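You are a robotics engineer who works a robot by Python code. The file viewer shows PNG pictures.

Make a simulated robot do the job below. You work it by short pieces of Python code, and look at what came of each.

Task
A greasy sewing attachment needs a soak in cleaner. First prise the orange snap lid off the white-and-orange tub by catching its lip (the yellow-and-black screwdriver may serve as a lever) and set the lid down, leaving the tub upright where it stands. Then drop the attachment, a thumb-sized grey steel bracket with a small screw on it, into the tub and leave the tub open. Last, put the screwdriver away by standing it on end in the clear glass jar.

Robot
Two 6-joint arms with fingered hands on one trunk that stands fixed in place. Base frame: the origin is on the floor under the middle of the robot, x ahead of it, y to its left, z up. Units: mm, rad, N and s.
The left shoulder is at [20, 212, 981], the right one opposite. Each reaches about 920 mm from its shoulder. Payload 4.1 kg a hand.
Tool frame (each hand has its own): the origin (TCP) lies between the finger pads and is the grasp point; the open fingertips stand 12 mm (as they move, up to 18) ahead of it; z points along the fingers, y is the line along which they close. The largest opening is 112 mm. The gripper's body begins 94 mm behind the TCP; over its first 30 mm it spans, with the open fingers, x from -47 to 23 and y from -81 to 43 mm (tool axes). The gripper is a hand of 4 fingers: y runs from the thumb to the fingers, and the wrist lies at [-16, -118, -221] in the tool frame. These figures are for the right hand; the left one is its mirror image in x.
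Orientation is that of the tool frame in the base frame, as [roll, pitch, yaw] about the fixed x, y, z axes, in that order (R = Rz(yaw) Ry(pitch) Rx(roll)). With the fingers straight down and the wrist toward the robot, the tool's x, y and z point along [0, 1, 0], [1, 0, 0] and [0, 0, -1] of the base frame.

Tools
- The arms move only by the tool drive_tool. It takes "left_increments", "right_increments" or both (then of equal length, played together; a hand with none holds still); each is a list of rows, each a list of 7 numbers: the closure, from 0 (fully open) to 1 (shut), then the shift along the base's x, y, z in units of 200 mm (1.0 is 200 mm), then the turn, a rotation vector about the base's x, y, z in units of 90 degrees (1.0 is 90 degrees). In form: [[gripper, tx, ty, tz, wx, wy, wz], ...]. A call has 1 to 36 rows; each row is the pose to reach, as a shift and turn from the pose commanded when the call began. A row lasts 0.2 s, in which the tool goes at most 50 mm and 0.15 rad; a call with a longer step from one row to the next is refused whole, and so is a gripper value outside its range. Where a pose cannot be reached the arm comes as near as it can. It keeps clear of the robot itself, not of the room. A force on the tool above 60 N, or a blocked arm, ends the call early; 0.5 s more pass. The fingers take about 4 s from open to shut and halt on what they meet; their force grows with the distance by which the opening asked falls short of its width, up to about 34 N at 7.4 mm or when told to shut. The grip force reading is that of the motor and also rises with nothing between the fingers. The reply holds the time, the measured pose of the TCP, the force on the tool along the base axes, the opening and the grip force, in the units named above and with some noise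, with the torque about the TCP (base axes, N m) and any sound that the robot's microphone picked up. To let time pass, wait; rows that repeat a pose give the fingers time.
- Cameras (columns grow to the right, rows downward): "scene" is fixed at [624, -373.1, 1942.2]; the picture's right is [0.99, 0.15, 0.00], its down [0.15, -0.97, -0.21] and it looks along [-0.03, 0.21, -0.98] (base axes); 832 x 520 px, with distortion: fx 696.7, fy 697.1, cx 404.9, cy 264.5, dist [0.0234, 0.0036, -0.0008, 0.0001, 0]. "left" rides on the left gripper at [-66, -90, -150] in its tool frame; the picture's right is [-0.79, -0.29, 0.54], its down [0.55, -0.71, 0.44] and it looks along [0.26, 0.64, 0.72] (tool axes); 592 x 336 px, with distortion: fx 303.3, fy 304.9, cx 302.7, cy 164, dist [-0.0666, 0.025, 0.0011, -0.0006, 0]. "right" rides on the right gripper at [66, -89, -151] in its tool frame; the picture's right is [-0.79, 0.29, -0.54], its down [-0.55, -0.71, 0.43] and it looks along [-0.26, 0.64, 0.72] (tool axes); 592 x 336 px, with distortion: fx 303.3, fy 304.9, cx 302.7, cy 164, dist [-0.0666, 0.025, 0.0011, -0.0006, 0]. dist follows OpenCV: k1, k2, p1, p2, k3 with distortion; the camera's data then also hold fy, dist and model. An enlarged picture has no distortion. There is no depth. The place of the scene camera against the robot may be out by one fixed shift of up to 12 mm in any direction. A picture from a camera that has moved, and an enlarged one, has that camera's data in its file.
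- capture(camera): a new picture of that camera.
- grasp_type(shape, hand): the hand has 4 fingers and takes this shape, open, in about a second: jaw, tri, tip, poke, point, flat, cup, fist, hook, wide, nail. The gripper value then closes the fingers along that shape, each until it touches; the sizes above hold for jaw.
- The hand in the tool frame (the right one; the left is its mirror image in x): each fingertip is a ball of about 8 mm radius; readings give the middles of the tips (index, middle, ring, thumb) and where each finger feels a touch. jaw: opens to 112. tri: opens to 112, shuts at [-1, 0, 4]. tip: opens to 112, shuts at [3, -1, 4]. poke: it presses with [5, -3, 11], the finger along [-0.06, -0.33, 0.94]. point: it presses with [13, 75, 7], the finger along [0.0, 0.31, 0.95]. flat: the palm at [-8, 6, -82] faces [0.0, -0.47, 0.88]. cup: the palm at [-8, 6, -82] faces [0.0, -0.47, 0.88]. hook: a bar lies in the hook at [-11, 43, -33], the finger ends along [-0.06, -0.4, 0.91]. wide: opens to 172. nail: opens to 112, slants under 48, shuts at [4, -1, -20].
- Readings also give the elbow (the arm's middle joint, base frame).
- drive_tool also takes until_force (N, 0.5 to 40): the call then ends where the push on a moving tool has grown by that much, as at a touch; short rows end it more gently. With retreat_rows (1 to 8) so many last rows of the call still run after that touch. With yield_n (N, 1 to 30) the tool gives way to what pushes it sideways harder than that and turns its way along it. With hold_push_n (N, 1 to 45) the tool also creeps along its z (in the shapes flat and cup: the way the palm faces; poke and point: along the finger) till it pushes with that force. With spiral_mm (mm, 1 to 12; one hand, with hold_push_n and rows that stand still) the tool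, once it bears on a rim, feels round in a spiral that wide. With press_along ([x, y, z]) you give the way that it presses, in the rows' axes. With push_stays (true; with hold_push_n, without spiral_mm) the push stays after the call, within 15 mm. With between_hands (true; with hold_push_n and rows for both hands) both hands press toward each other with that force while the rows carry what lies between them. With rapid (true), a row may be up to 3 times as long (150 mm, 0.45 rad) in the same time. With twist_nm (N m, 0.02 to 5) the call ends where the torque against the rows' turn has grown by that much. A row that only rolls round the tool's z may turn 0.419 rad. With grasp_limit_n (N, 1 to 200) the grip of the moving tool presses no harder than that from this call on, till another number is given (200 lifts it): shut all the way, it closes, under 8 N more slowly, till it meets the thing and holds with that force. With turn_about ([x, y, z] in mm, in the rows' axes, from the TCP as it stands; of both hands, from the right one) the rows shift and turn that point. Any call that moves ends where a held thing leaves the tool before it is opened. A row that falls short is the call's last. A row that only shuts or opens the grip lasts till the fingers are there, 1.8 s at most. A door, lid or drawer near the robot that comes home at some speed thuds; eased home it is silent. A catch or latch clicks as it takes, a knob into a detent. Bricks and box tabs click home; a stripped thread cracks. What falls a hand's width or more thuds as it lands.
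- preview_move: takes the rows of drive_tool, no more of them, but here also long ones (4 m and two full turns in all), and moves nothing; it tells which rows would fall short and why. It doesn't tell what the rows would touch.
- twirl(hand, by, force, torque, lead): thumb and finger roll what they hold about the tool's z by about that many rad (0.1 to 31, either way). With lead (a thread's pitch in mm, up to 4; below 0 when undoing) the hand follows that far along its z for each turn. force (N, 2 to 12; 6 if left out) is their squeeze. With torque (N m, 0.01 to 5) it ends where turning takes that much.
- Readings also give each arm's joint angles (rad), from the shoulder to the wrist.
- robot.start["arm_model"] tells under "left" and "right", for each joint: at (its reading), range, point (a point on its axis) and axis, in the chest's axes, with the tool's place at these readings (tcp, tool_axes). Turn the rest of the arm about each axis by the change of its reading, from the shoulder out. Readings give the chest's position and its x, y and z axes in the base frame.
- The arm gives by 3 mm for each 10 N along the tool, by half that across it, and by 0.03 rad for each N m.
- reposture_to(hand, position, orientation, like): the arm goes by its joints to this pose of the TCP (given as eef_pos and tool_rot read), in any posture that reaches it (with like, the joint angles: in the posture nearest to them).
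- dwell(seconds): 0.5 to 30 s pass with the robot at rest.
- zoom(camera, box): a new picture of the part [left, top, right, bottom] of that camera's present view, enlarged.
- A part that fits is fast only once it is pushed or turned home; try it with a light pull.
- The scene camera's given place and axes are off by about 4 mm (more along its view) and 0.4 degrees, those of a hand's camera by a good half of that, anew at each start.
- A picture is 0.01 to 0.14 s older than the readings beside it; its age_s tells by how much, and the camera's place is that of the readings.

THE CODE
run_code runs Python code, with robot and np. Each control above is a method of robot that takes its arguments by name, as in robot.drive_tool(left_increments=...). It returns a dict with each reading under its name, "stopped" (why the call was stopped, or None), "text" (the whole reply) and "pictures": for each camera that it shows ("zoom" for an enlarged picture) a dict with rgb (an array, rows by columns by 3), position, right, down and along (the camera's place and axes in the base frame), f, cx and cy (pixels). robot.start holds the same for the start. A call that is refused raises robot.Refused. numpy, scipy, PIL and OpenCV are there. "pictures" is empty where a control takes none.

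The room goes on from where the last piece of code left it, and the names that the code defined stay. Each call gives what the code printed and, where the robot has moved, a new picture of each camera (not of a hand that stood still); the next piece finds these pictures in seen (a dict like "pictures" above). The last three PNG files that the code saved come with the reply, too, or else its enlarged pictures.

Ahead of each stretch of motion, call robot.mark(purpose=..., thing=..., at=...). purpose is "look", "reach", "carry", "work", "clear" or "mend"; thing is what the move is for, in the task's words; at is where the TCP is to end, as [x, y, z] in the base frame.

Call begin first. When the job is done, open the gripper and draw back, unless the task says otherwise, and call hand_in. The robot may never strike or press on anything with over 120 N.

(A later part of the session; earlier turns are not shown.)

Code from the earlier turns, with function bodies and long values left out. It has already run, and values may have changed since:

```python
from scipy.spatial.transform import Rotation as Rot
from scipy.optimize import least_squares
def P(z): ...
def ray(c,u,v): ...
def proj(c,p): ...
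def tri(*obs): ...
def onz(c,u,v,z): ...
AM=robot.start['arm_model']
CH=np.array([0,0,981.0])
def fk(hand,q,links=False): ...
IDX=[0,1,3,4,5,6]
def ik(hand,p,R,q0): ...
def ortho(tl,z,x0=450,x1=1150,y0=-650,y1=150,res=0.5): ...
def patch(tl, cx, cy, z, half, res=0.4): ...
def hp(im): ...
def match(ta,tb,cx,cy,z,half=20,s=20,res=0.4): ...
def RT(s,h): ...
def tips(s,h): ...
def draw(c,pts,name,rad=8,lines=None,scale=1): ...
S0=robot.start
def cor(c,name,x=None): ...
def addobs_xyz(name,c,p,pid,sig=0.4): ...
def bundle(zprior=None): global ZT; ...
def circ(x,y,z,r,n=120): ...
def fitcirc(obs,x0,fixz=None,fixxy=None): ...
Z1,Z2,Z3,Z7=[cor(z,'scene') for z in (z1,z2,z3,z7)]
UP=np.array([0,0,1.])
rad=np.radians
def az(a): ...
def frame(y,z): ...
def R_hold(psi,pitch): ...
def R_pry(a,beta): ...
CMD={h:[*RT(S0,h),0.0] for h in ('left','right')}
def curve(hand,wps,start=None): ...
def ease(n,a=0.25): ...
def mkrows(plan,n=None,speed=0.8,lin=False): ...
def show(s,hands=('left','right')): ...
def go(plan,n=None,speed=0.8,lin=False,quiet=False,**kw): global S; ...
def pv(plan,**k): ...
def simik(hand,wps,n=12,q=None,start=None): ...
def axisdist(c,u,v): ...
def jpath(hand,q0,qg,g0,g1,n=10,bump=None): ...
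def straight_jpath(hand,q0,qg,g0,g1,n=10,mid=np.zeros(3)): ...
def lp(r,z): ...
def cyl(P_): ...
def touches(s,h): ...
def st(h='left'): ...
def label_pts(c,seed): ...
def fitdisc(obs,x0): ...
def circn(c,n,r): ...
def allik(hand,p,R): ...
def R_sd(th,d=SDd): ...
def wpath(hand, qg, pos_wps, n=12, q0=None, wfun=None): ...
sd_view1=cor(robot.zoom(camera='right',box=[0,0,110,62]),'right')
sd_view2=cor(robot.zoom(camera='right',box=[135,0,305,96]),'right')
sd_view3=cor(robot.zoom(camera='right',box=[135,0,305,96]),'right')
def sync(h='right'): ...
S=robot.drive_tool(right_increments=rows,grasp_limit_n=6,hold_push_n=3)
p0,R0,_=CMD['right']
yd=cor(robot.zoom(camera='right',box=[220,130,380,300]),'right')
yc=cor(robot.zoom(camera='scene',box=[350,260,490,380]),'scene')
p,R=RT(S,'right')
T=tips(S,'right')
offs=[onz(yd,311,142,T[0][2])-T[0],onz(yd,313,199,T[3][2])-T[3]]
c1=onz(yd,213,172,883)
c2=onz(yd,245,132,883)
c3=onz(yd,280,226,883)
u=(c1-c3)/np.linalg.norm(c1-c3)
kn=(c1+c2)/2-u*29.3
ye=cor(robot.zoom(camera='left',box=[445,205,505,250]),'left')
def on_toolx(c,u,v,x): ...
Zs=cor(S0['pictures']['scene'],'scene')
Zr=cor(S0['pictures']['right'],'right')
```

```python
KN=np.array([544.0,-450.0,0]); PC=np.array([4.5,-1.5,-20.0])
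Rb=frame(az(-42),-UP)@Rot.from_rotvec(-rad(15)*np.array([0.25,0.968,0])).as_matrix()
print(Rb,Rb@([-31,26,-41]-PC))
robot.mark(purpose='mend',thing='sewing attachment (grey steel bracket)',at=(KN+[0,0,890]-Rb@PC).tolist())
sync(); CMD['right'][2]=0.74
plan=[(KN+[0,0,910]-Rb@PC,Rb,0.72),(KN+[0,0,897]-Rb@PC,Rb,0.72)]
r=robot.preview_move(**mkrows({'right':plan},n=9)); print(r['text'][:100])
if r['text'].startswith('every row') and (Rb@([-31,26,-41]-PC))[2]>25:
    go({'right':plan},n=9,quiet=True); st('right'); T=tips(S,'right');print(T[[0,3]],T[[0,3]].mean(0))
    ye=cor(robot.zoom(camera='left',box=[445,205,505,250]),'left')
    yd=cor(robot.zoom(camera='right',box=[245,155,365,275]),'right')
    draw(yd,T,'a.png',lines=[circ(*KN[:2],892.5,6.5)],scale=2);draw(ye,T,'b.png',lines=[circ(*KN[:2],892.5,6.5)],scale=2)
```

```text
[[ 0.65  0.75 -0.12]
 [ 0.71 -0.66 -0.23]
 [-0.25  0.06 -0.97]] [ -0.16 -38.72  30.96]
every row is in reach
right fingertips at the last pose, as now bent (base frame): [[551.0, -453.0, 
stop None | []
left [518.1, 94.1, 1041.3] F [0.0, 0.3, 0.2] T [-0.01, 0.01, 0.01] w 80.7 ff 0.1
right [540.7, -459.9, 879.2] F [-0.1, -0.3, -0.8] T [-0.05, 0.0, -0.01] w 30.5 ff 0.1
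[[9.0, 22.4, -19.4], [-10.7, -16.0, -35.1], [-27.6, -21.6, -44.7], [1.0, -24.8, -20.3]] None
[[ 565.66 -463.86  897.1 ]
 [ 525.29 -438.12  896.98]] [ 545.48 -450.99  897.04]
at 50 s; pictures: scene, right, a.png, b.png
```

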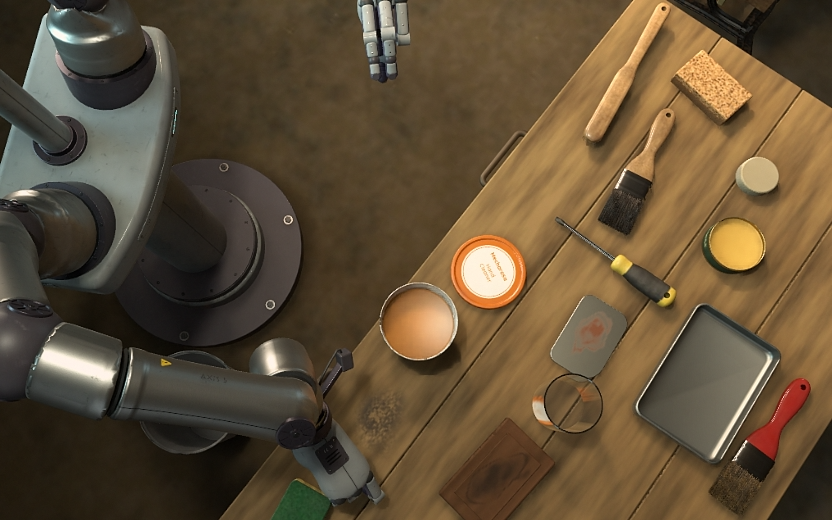

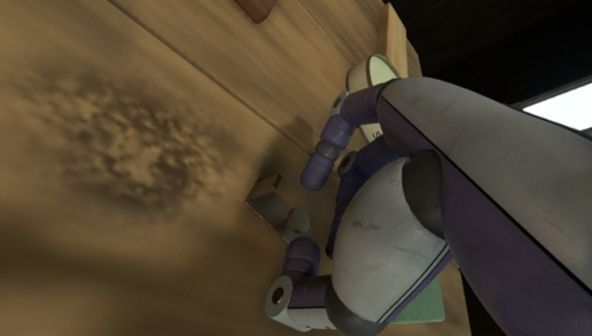

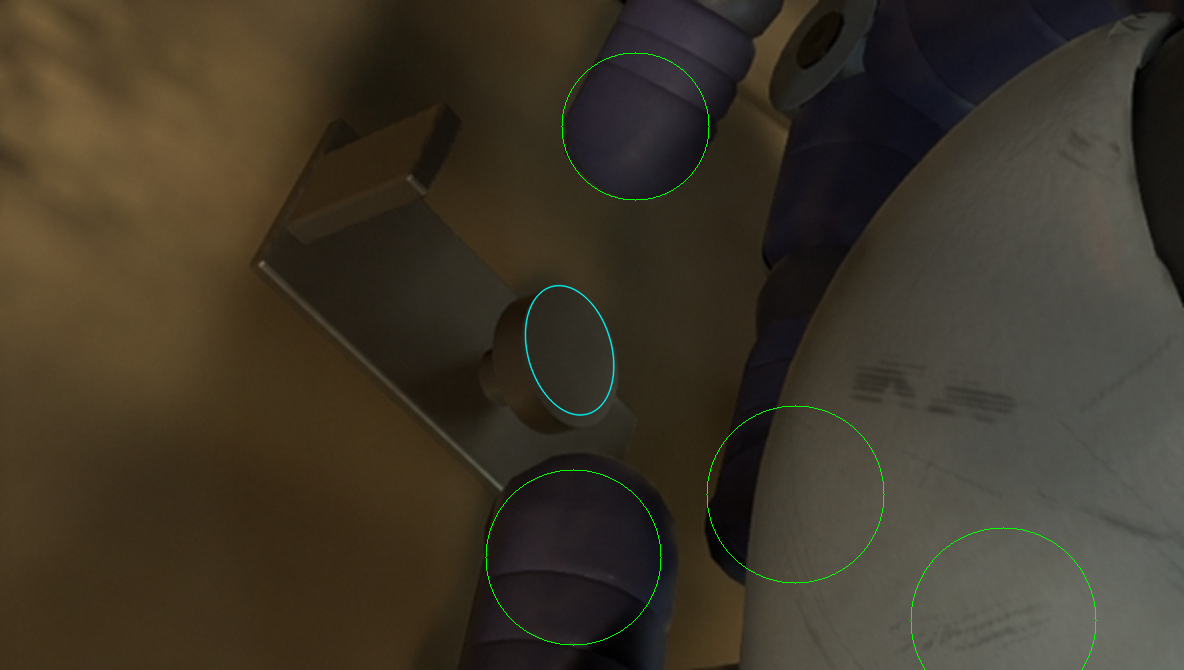

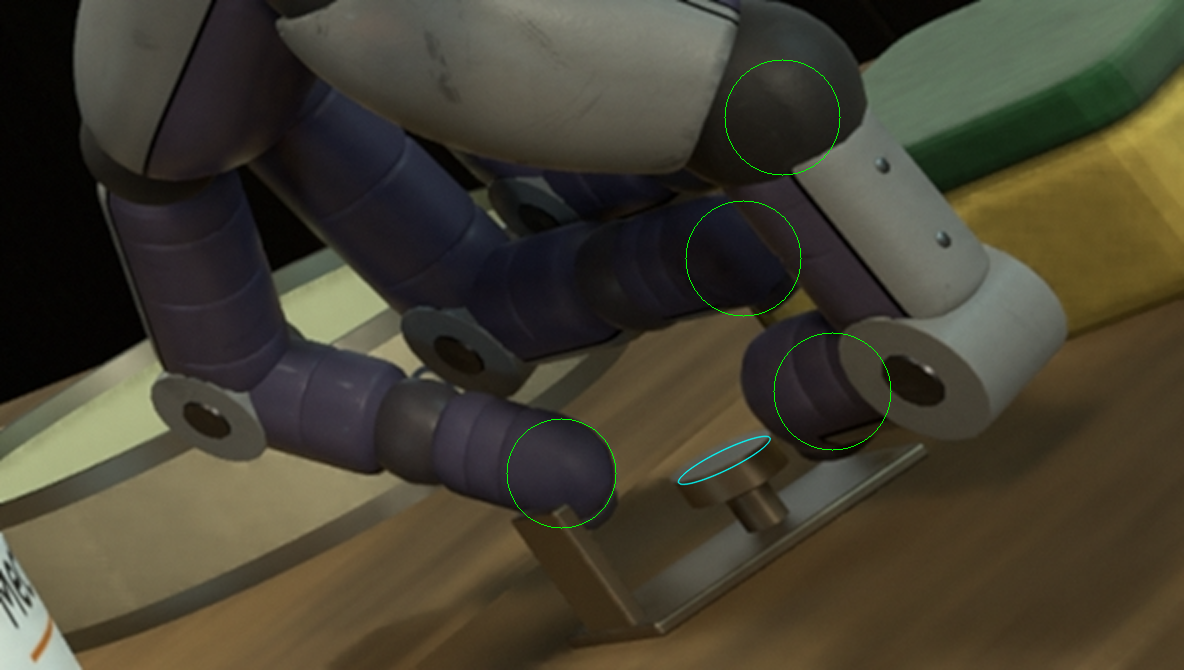

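```python
sync();p0,R0,_=CMD['right']
go({'right':[(p0+[-1.0,0.6,-6.8],R0,0.76)]},n=3,quiet=True); st('right'); T=tips(S,'right');print(T[[0,3]],T[[0,3]].mean(0))
KN=np.array([543.6,-450.0,890.3]); e=T[[0,3]].mean(0)-KN; lat=e@az(60); print('lat',lat,'dz',e[2])
yd=cor(robot.zoom(camera='right',box=[245,155,365,275]),'right');draw(yd,T,'c.png',lines=[circ(*KN[:2],892.5,6.5)],scale=2)
if abs(lat)<1.3 and abs(e[2])<1.2:
    S=robot.drive_tool(right_increments=[[1,0,0,0,0,0,0]]*4,grasp_limit_n=7); sync(); CMD['right'][2]=1; st('right')
    T=tips(S,'right');print(T[[0,3]],touches(S,'right'))
    ye=cor(robot.zoom(camera='left',box=[445,205,505,250]),'left')
    yd=cor(robot.zoom(camera='right',box=[245,155,365,275]),'right')
    draw(yd,T,'a.png',scale=2);draw(ye,[],'b.png',scale=2)
```

```text
stop None | []
left [518.1, 94.1, 1041.3] F [-0.8, 0.0, 0.2] T [0.02, -0.01, 0.0] w 80.7 ff 0.0
right [539.2, -458.6, 872.3] F [-0.6, -0.1, 0.4] T [0.01, -0.01, -0.02] w 26.4 ff 0.0
[[9.7, 20.0, -19.3], [-10.7, -16.0, -35.1], [-27.0, -20.7, -45.6], [0.4, -22.5, -20.6]] None
[[ 562.84 -460.5   889.74]
 [ 525.18 -438.69  890.69]] [ 544.01 -449.6   890.21]
lat 0.5546529504787813 dz -0.08729019301688368
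stop None | []
left [518.0, 94.2, 1041.4] F [0.1, 0.6, 0.0] T [0.01, -0.01, 0.03] w 80.7 ff 0.1
right [539.1, -458.3, 872.8] F [-0.9, -0.6, 1.7] T [0.0, -0.05, -0.01] w 7.9 ff 7.8
[[7.5, 10.2, -19.6], [-11.6, -21.3, -52.0], [-26.9, -24.3, -62.7], [0.5, -14.2, -22.3]] [[8.5, 4.7, -16.0], None, None, [2.7, -9.6, -20.1]]
[[ 554.02 -455.21  890.47]
 [ 531.55 -443.43  893.32]] [array([ 550.13, -451.68,  886.4 ]), None, None, array([ 536.16, -445.41,  890.93])]
at 53 s; pictures: scene, right, c.png, a.png, b.png
```

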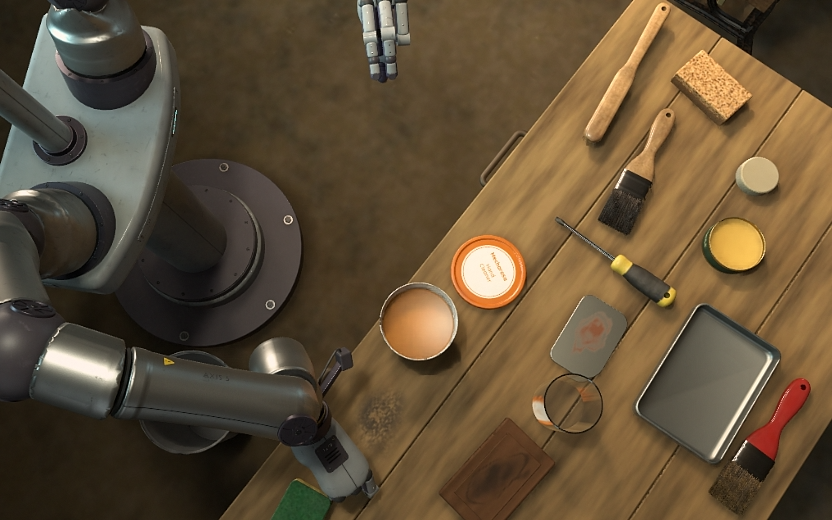

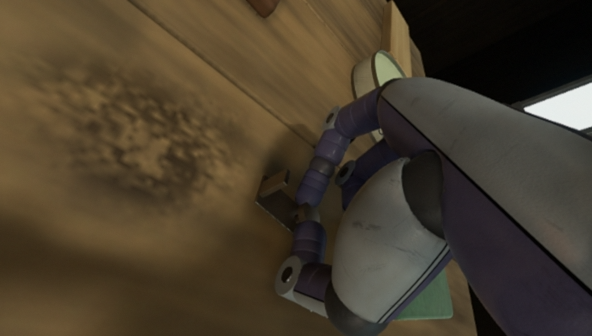

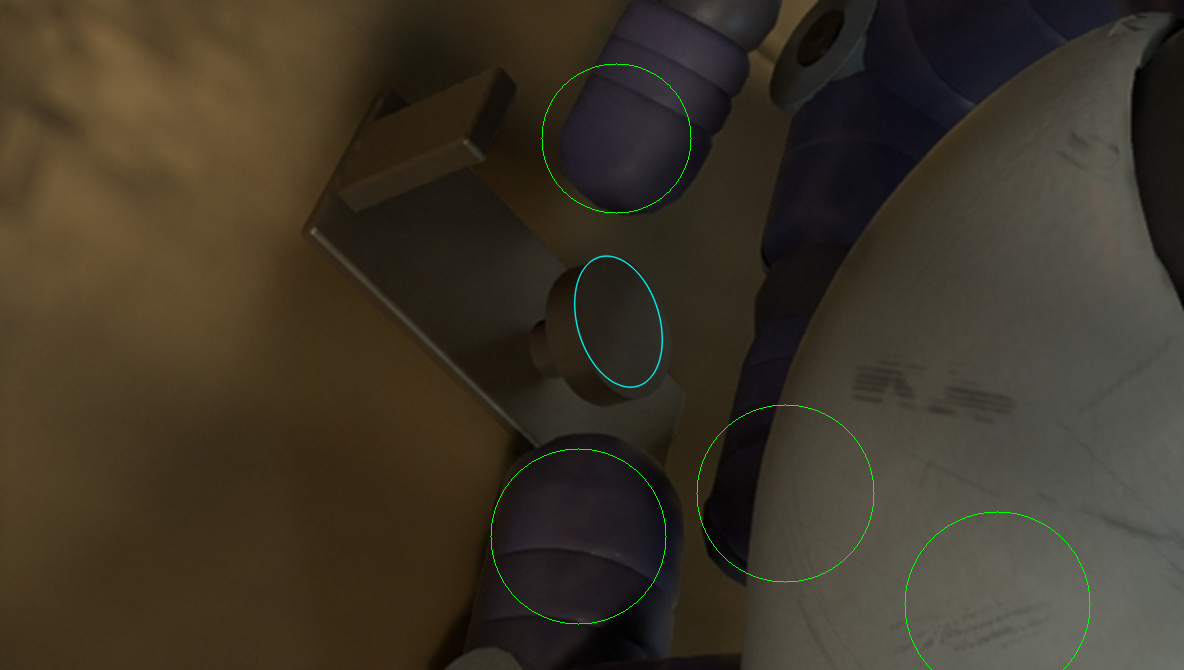

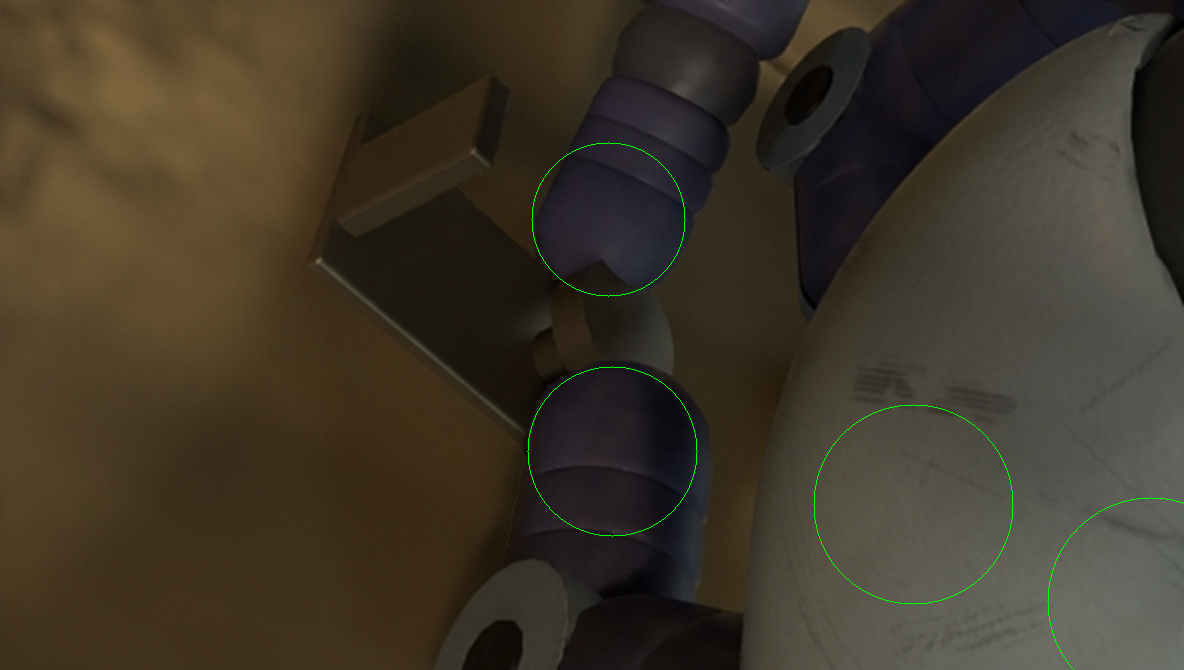

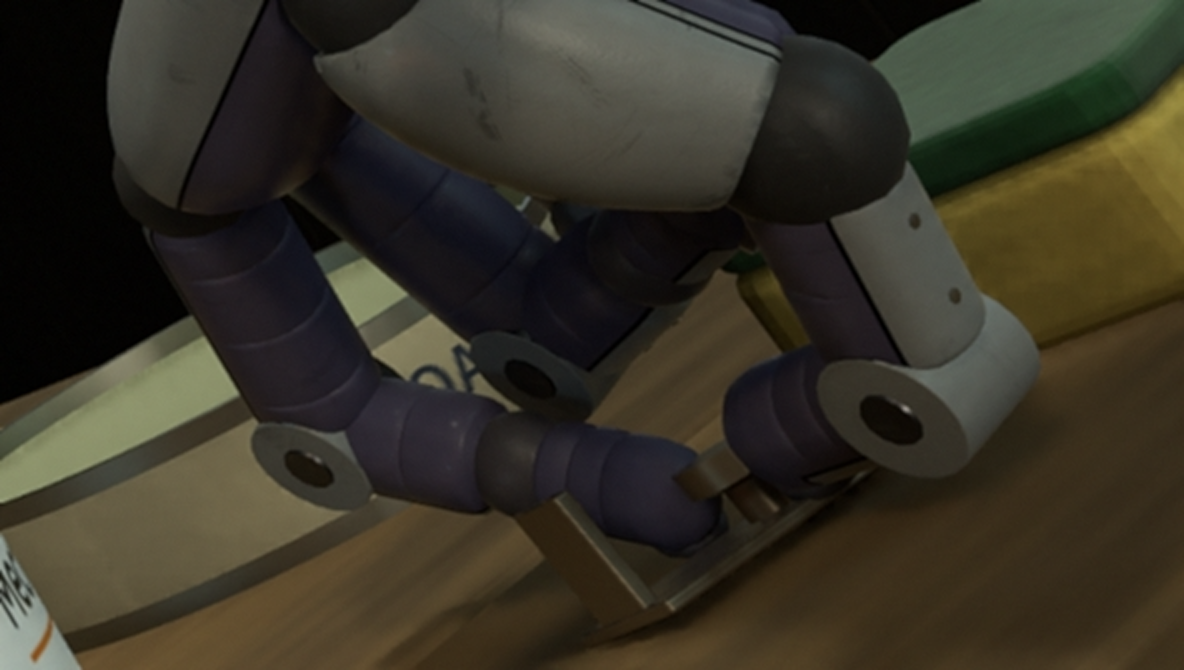

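```python
robot.mark(purpose='carry',thing='sewing attachment (grey steel bracket)',at=[618,-240,950])
p0,R0,_=CMD['right']
go({'right':[(p0+[0,0,22],R0,1)]},n=5,quiet=True); st('right')
ye=cor(robot.zoom(camera='left',box=[438,195,505,245]),'left')
yd=cor(robot.zoom(camera='right',box=[245,155,365,275]),'right')
```

```text
stop None | []
left [518.1, 94.1, 1041.3] F [-0.4, -0.3, 0.7] T [0.03, 0.0, -0.01] w 80.7 ff 0.0
right [537.4, -458.8, 893.8] F [-0.1, 0.3, 0.0] T [0.01, 0.06, 0.02] w 7.9 ff 6.9
[[7.5, 10.2, -19.6], [-11.1, -19.6, -54.0], [-28.1, -23.8, -62.9], [0.5, -14.2, -22.3]] [[6.7, 5.0, -16.5], None, None, [3.1, -7.9, -20.0]]
at 55 s; pictures: scene, right, 166_zoom.png, 167_zoom.png
```

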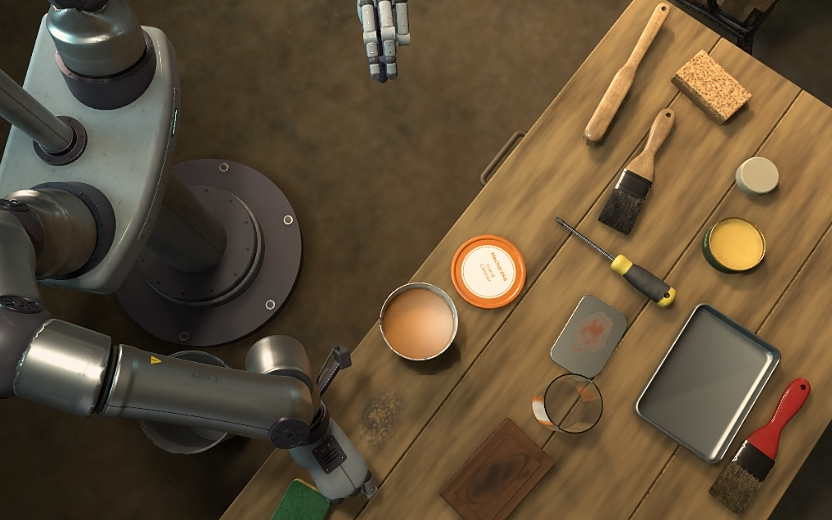

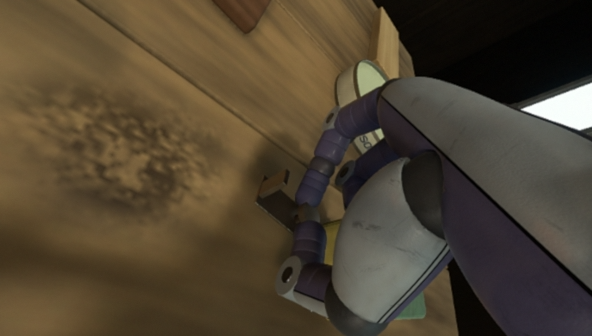

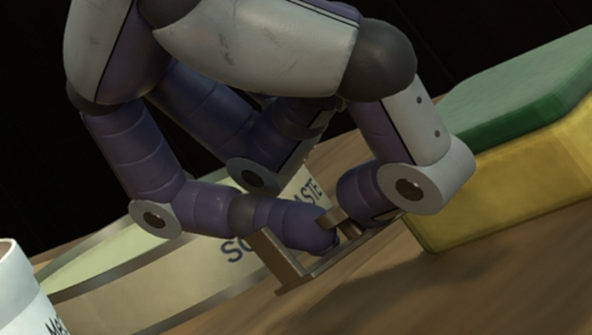

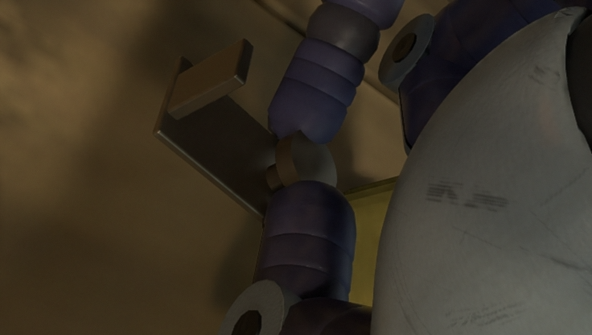

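```python
x,e=fitcirc([(yc,[(243,262),(579,264),(411,97),(411,432)])],[620,-233,971,54],fixz=971);print(x); TC=x[:2]
o=-R0@PC; tgt=np.r_[TC,0]+4*az(-35)-3*az(55)
plan=[(np.array([556,-425,975.])+o,R0,1),(np.array([592,-330,1003.])+o,R0,1),(tgt+[-3,-8,998]+o,R0,1),(tgt+[0,0,976]+o,R0,1)]
simik('right',plan,n=6)
r=robot.preview_move(**mkrows({'right':plan},n=18)); print(r['text'][:100])
if r['text'].startswith('every row'):
    go({'right':plan},n=18,quiet=True); st('right')
    ye=cor(robot.zoom(camera='left',box=[340,190,470,300]),'left')
```

```text
[ 620.42 -234.5   971.02   54.49]
0.17 [ 547. -444.  944.] [ 0.16  0.47  1.44  1.96 -0.92 -2.1 ] 0.0 elb [ 217. -350. 1267.] w5 [ 475. -326. 1155.] w6 [ 500. -367. 1103.]
0.33 [ 559. -416.  968.] [ 0.09  0.48  1.38  2.   -1.   -2.13] 0.0 elb [ 223. -336. 1270.] w5 [ 488. -299. 1178.] w6 [ 512. -339. 1127.]
0.5 [ 577. -370.  982.] [-0.01  0.53  1.3   2.02 -1.1  -2.11] 0.0 elb [ 239. -313. 1267.] w5 [ 505. -253. 1192.] w6 [ 529. -293. 1141.]
0.67 [ 593. -323.  985.] [-0.1   0.6   1.22  2.03 -1.18 -2.08] 0.0 elb [ 258. -287. 1259.] w5 [ 521. -205. 1195.] w6 [ 546. -246. 1144.]
0.83 [ 609. -273.  982.] [-0.19  0.69  1.12  2.04 -1.26 -2.05] 0.0 elb [ 279. -257. 1247.] w5 [ 537. -155. 1193.] w6 [ 562. -196. 1142.]
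1.0 [ 618. -248.  958.] [-0.21  0.75  1.11  2.03 -1.26 -1.99] 0.0 elb [ 294. -242. 1234.] w5 [ 546. -131. 1169.] w6 [ 570. -172. 1117.]
every row is in reach
right fingertips at the last pose, as now bent (base frame): [[633.0, -245.0, 
stop None | []
left [518.1, 94.1, 1041.3] F [0.3, -0.4, -0.2] T [0.02, 0.02, 0.01] w 80.7 ff 0.0
right [616.8, -246.5, 957.1] F [0.2, -0.2, 0.1] T [0.0, 0.01, 0.02] w 8.1 ff 7.5
[[7.5, 10.2, -19.6], [-10.9, -19.8, -54.6], [-28.1, -23.8, -62.9], [1.2, -13.7, -21.2]] [[7.9, 6.8, -15.5], None, None, [3.0, -9.7, -20.0]]
at 59 s; pictures: scene, right, 171_zoom.png
```

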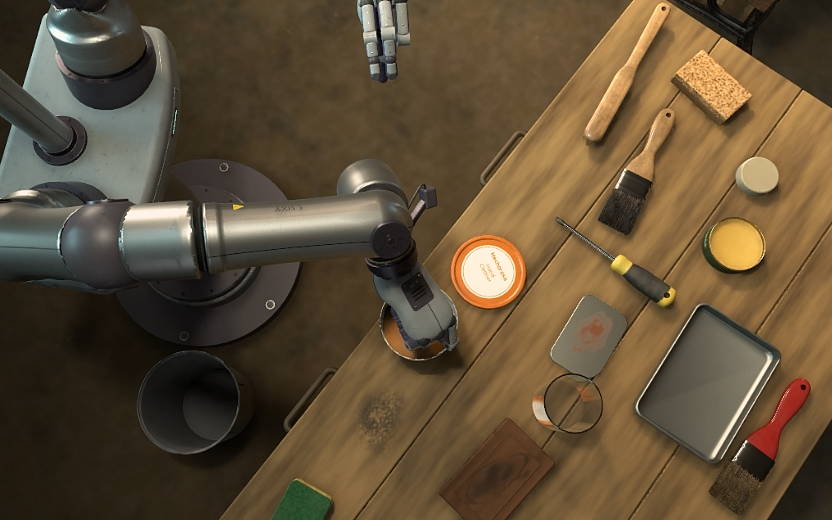

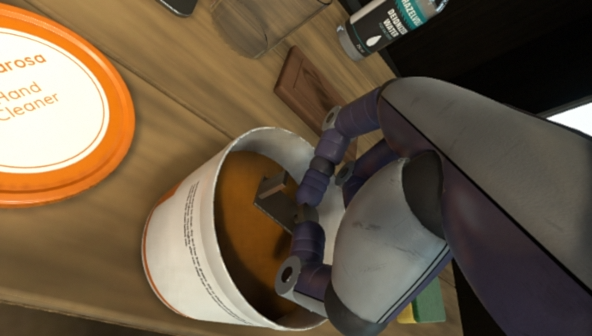

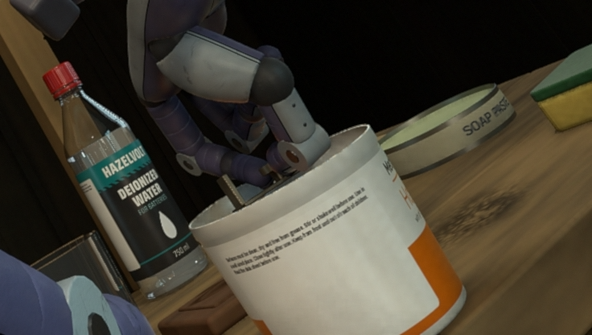

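```python
robot.mark(purpose='clear',thing='sewing attachment (grey steel bracket)',at=S['right_eef_pos'])
S=robot.drive_tool(right_increments=[[0.8,0,0,0,0,0,0]]*2); sync(); CMD['right'][2]=0.8; st('right')
yd=cor(robot.zoom(camera='right',box=[130,110,380,335]),'right')
```

```text
stop None | []
left [518.1, 94.1, 1041.3] F [-0.3, -0.8, -0.2] T [0.02, 0.04, -0.02] w 80.7 ff 0.0
right [616.8, -246.7, 957.6] F [0.4, -0.5, 0.3] T [0.0, 0.04, 0.0] w 23.0 ff 0.0
[[8.5, 18.3, -18.9], [-11.3, -16.1, -36.4], [-27.2, -21.1, -46.2], [1.0, -19.4, -21.2]] None
at 60 s; pictures: scene, right, 174_zoom.png
```

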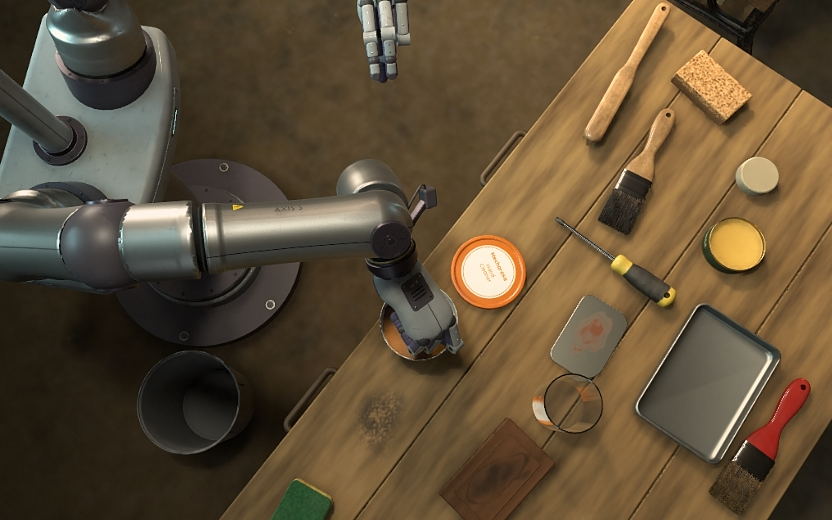

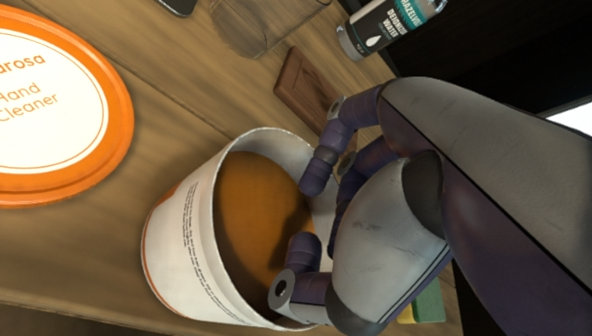

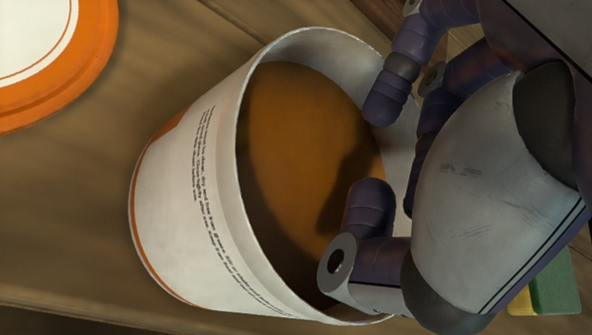

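```python
print(tri((Z2,165,71),(sd_view1,78,145),(sd_view2,37,254),(sd_view3,58,175)))
print(tri((Z2,155,85),(sd_view1,112,174),(sd_view2,58,278),(sd_view3,82,202)))
# shank axis from mid-lines
obs=[(Z2,(203,107),(413,256)),(sd_view1,(200,116),(480,6)),(sd_view2,(120,224),(355,96)),(sd_view3,(146,149),(395,27))]
def f(x):
    a=np.array([820,x[0],x[1]]);b=np.array([900,x[2],x[3]]);d=(b-a)/np.linalg.norm(b-a);r=[]
    for c,*uvs in obs:
        for uv in uvs:
            o,e=ray(c,*uv);n=np.cross(d,e);r.append((a-o)@n/np.linalg.norm(n))
    return r
s=least_squares(f,[-36,890,-82,895]);print(s.x,s.fun)
SA=np.array([820,*s.x[:2]]);SB=np.array([900,*s.x[2:]]);SDd=(SB-SA)/np.linalg.norm(SB-SA);print(SDd)
SDT=SA+SDd*(809-820)/SDd[0]
for c,n in ((sd_view2,'a'),(sd_view1,'b'),(Z2,'c')): draw(c,[SDT+SDd*k for k in (30,60,100)],n+'.png',rad=3,lines=[np.array([SDT,SDT+215*SDd])],scale=2 if n!='c' else 1)
```

```text
(array([810.36, -27.  , 887.27]), [0.2, 0.3, 0.8, 1.0])
(array([807.64, -31.99, 885.74]), [0.5, 0.4, 0.7, 0.9])
[-36.16 888.36 -81.77 891.72] [-0.   -0.12  0.02 -0.13 -0.1  -0.02  0.11  0.23]
[ 0.87 -0.49  0.04]
at 60 s; pictures: a.png, b.png, c.png
```

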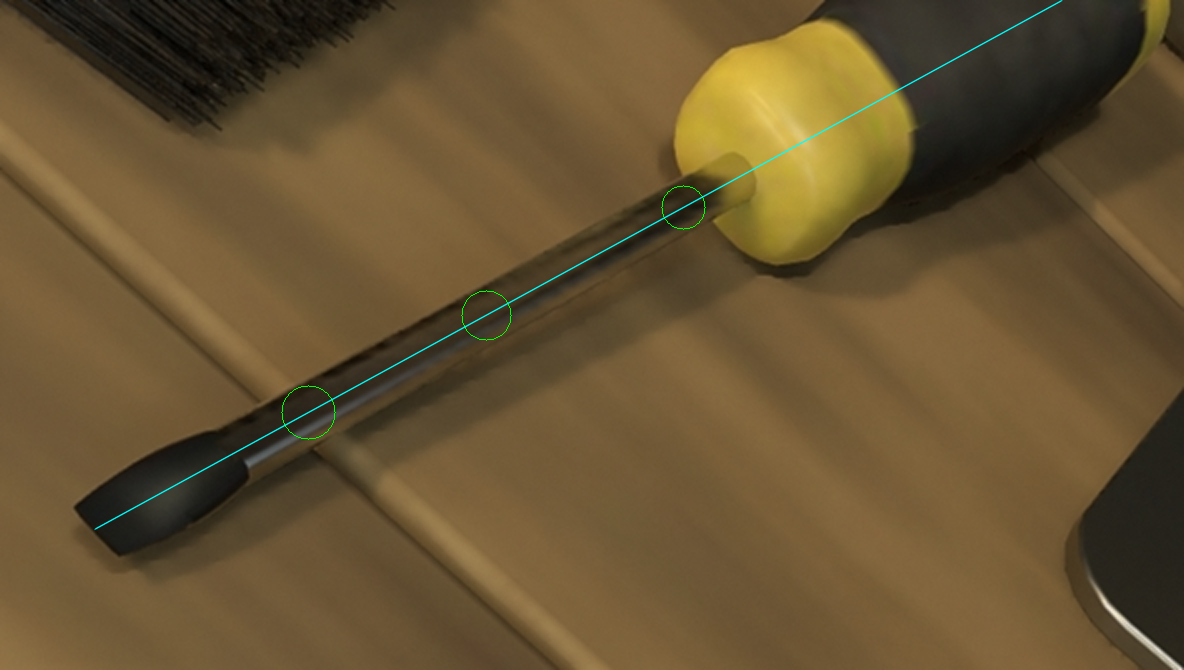

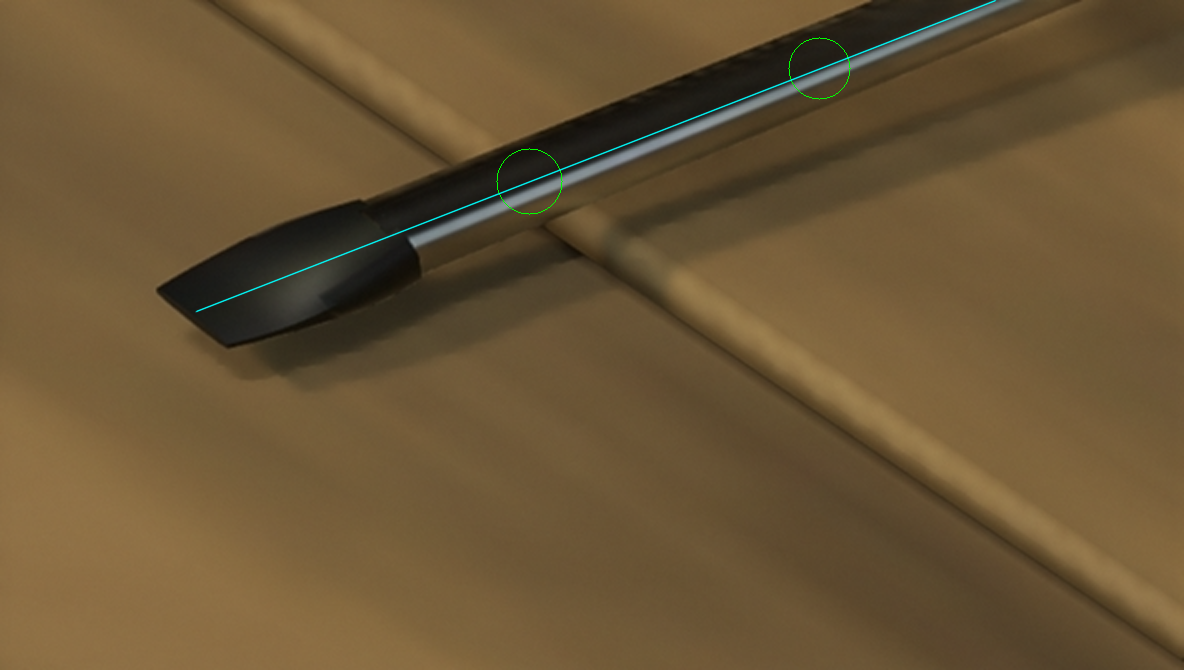

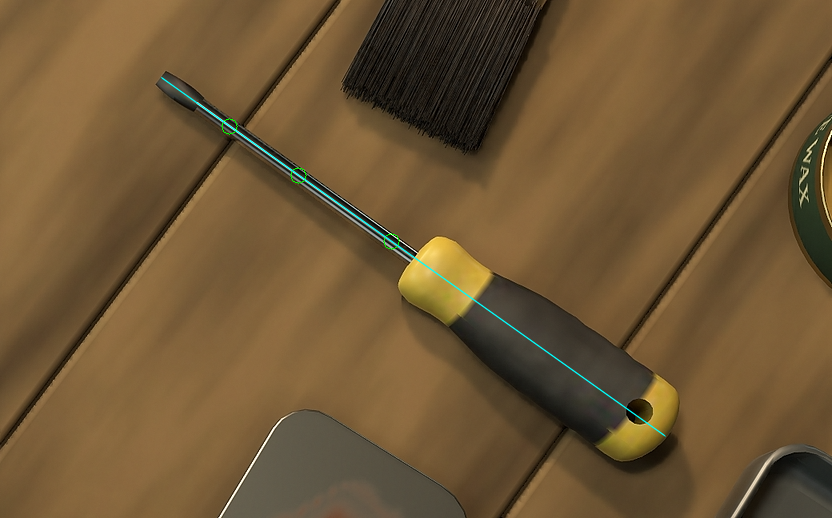

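```python
def arm_pts(hand,q):
    m=AM[hand]; R=np.eye(3); t=np.zeros(3); pts=[];axs=[]
    for i in range(7):
        p=np.array(m['point'][i]); a=np.array(m['axis'][i])
        pts.append(R@p+t+CH);axs.append(R@a)
        if np.linalg.norm(a)<.5: continue
        Ri=Rot.from_rotvec(a/np.linalg.norm(a)*(q[i]-m['at'][i])).as_matrix()
        t=R@(p-Ri@p)+t; R=R@Ri
    return np.array(pts),np.array(axs)
pts,axs=arm_pts('right',S['right_joint angles'])
hub=pts[4]+axs[4]*((pts[5]-pts[4])@axs[4])
print(pts,hub,np.linalg.norm(hub-pts[5]))
sc=cor(seen['scene'],'scene')
draw(sc,[pts[3],pts[4],hub,pts[5],pts[6]],'a.png',rad=40,scale=1.5)
lc=robot.capture(camera='left')['pictures']['left']
draw(cor(lc,'left'),[pts[4],hub,pts[5],pts[6]],'b.png',rad=40,scale=2)
PT=np.array([3,-1,4.])
SDT=SDT+[0,0,-0.7]; dh=az(-29.7)
for sdist in (50,65,80):
  for dy in (0,-10):
    for th in (44,48,52,56,60):
        R=R_sd(th,az(-29.7+dy)); p=SDT+sdist*SDd-R@PT
        sol=allik('right',p,R)
        for q in sol:
            pts,axs=arm_pts('right',q); hub=pts[4]+axs[4]*((pts[5]-pts[4])@axs[4])
            print(sdist,dy,th,q[IDX],'hub',hub.round(),'w',pts[5].round(),'cam',(p+R@[66,-89,-151]).round())
```

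```text
[[  20.   -156.6   829.6 ]
 [  19.99 -211.9   981.  ]
 [  94.37 -224.72 1063.31]
 [ 293.86 -240.63 1234.03]
 [ 388.08 -224.47 1249.77]
 [ 545.31 -128.56 1169.54]
 [ 569.94 -169.22 1118.17]] [ 566.86 -169.13 1212.01] 62.56380429841933
50 0 48 [-0.29  1.28  0.74 -0.86  0.27 -0.5 ] hub [ 628.  -34. 1026.] w [ 660.  -80. 1054.] cam [672. -53. 946.]
50 0 52 [-0.21  1.22  0.96 -1.83  0.15  0.39] hub [620. -79. 989.] w [ 651.  -74. 1043.] cam [669. -51. 935.]
50 0 52 [-0.14  1.31  0.51  2.85 -0.33  1.94] hub [ 663. -135. 1039.] w [ 650.  -74. 1043.] cam [669. -51. 935.]
50 0 56 [-0.17  1.22  0.97 -2.3   0.16  0.8 ] hub [622. -99. 980.] w [ 642.  -69. 1031.] cam [667. -50. 923.]
50 0 56 [-0.15  1.28  0.6   2.68 -0.23  2.07] hub [ 658. -129. 1038.] w [ 642.  -69. 1031.] cam [667. -50. 923.]
50 0 60 [-0.16  1.22  0.98 -2.58  0.21  1.03] hub [ 622. -107.  974.] w [ 633.  -65. 1019.] cam [665. -49. 912.]
50 0 60 [-0.17  1.26  0.63  2.41 -0.18  2.31] hub [ 654. -119. 1041.] w [ 633.  -64. 1019.] cam [665. -49. 912.]
50 -10 48 [-0.31  1.33  0.71 -1.23  0.38 -0.04] hub [ 627.  -17. 1009.] w [ 659.  -46. 1054.] cam [675. -22. 946.]
50 -10 52 [-0.27  1.29  0.86 -1.68  0.35  0.35] hub [619. -36. 989.] w [ 650.  -39. 1043.] cam [672. -20. 935.]
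50 -10 52 [-0.2   1.45  0.17  2.57 -0.55  2.27] hub [ 662.  -99. 1057.] w [ 650.  -39. 1043.] cam [672. -20. 935.]
50 -10 56 [-0.25  1.27  0.93 -1.97  0.37  0.59] hub [615. -46. 976.] w [ 642.  -32. 1031.] cam [670. -18. 923.]
50 -10 56 [-0.22  1.37  0.35  2.33 -0.44  2.48] hub [ 659.  -86. 1059.] w [ 642.  -32. 1031.] cam [670. -18. 923.]
50 -10 60 [-0.24  1.27  0.96 -2.17  0.41  0.75] hub [613. -52. 966.] w [ 635.  -26. 1019.] cam [669. -16. 912.]
50 -10 60 [-0.25  1.35  0.43  2.1  -0.4   2.68] hub [ 653.  -71. 1059.] w [ 635.  -26. 1019.] cam [669. -16. 912.]
65 0 52 [-0.25  1.29  0.8  -1.26  0.19 -0.17] hub [630. -53. 999.] w [ 664.  -82. 1044.] cam [682. -59. 935.]
65 0 56 [-0.18  1.26  0.89 -2.07  0.14  0.57] hub [630. -94. 977.] w [ 655.  -77. 1032.] cam [680. -57. 924.]
65 0 56 [-0.13  1.34  0.46  2.84 -0.29  1.9 ] hub [ 667. -138. 1029.] w [ 655.  -77. 1032.] cam [680. -57. 924.]
65 0 60 [-0.15  1.26  0.9  -2.47  0.17  0.91] hub [ 632. -109.  971.] w [ 646.  -72. 1019.] cam [678. -56. 913.]
65 0 60 [-0.14  1.31  0.54  2.64 -0.2   2.07] hub [ 662. -132. 1028.] w [ 646.  -72. 1019.] cam [678. -56. 913.]
65 -10 52 [-0.29  1.37  0.66 -1.35  0.37  0.01] hub [633. -22. 994.] w [ 663.  -46. 1044.] cam [685. -27. 935.]
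65 -10 56 [-0.25  1.33  0.8  -1.79  0.35  0.4 ] hub [627. -42. 976.] w [ 655.  -40. 1032.] cam [683. -25. 924.]
65 -10 60 [-0.23  1.32  0.86 -2.06  0.38  0.62] hub [624. -52. 964.] w [ 648.  -34. 1019.] cam [682. -24. 913.]
65 -10 60 [-0.21  1.44  0.24  2.32 -0.44  2.43] hub [ 662.  -88. 1048.] w [ 648.  -34. 1019.] cam [682. -24. 913.]
80 0 56 [-0.2   1.32  0.78 -1.62  0.15  0.13] hub [638. -74. 978.] w [ 668.  -84. 1032.] cam [693. -65. 925.]
80 0 60 [-0.15  1.3   0.81 -2.26  0.13  0.7 ] hub [ 641. -106.  966.] w [ 659.  -79. 1020.] cam [691. -64. 913.]
80 0 60 [-0.12  1.39  0.38  2.84 -0.26  1.85] hub [ 670. -141. 1017.] w [ 659.  -79. 1020.] cam [691. -64. 913.]
80 -10 56 [-0.29  1.48  0.43 -1.23  0.4  -0.18] hub [643. -15. 985.] w [ 668.  -47. 1032.] cam [696. -33. 925.]
80 -10 56 [-0.28  1.46  0.5  -1.31  0.38 -0.09] hub [642. -20. 983.] w [ 668.  -47. 1032.] cam [696. -33. 925.]
80 -10 60 [-0.24  1.38  0.71 -1.86  0.35  0.41] hub [636. -46. 962.] w [ 661.  -41. 1020.] cam [695. -31. 913.]
at 60 s; pictures: a.png, b.png
```

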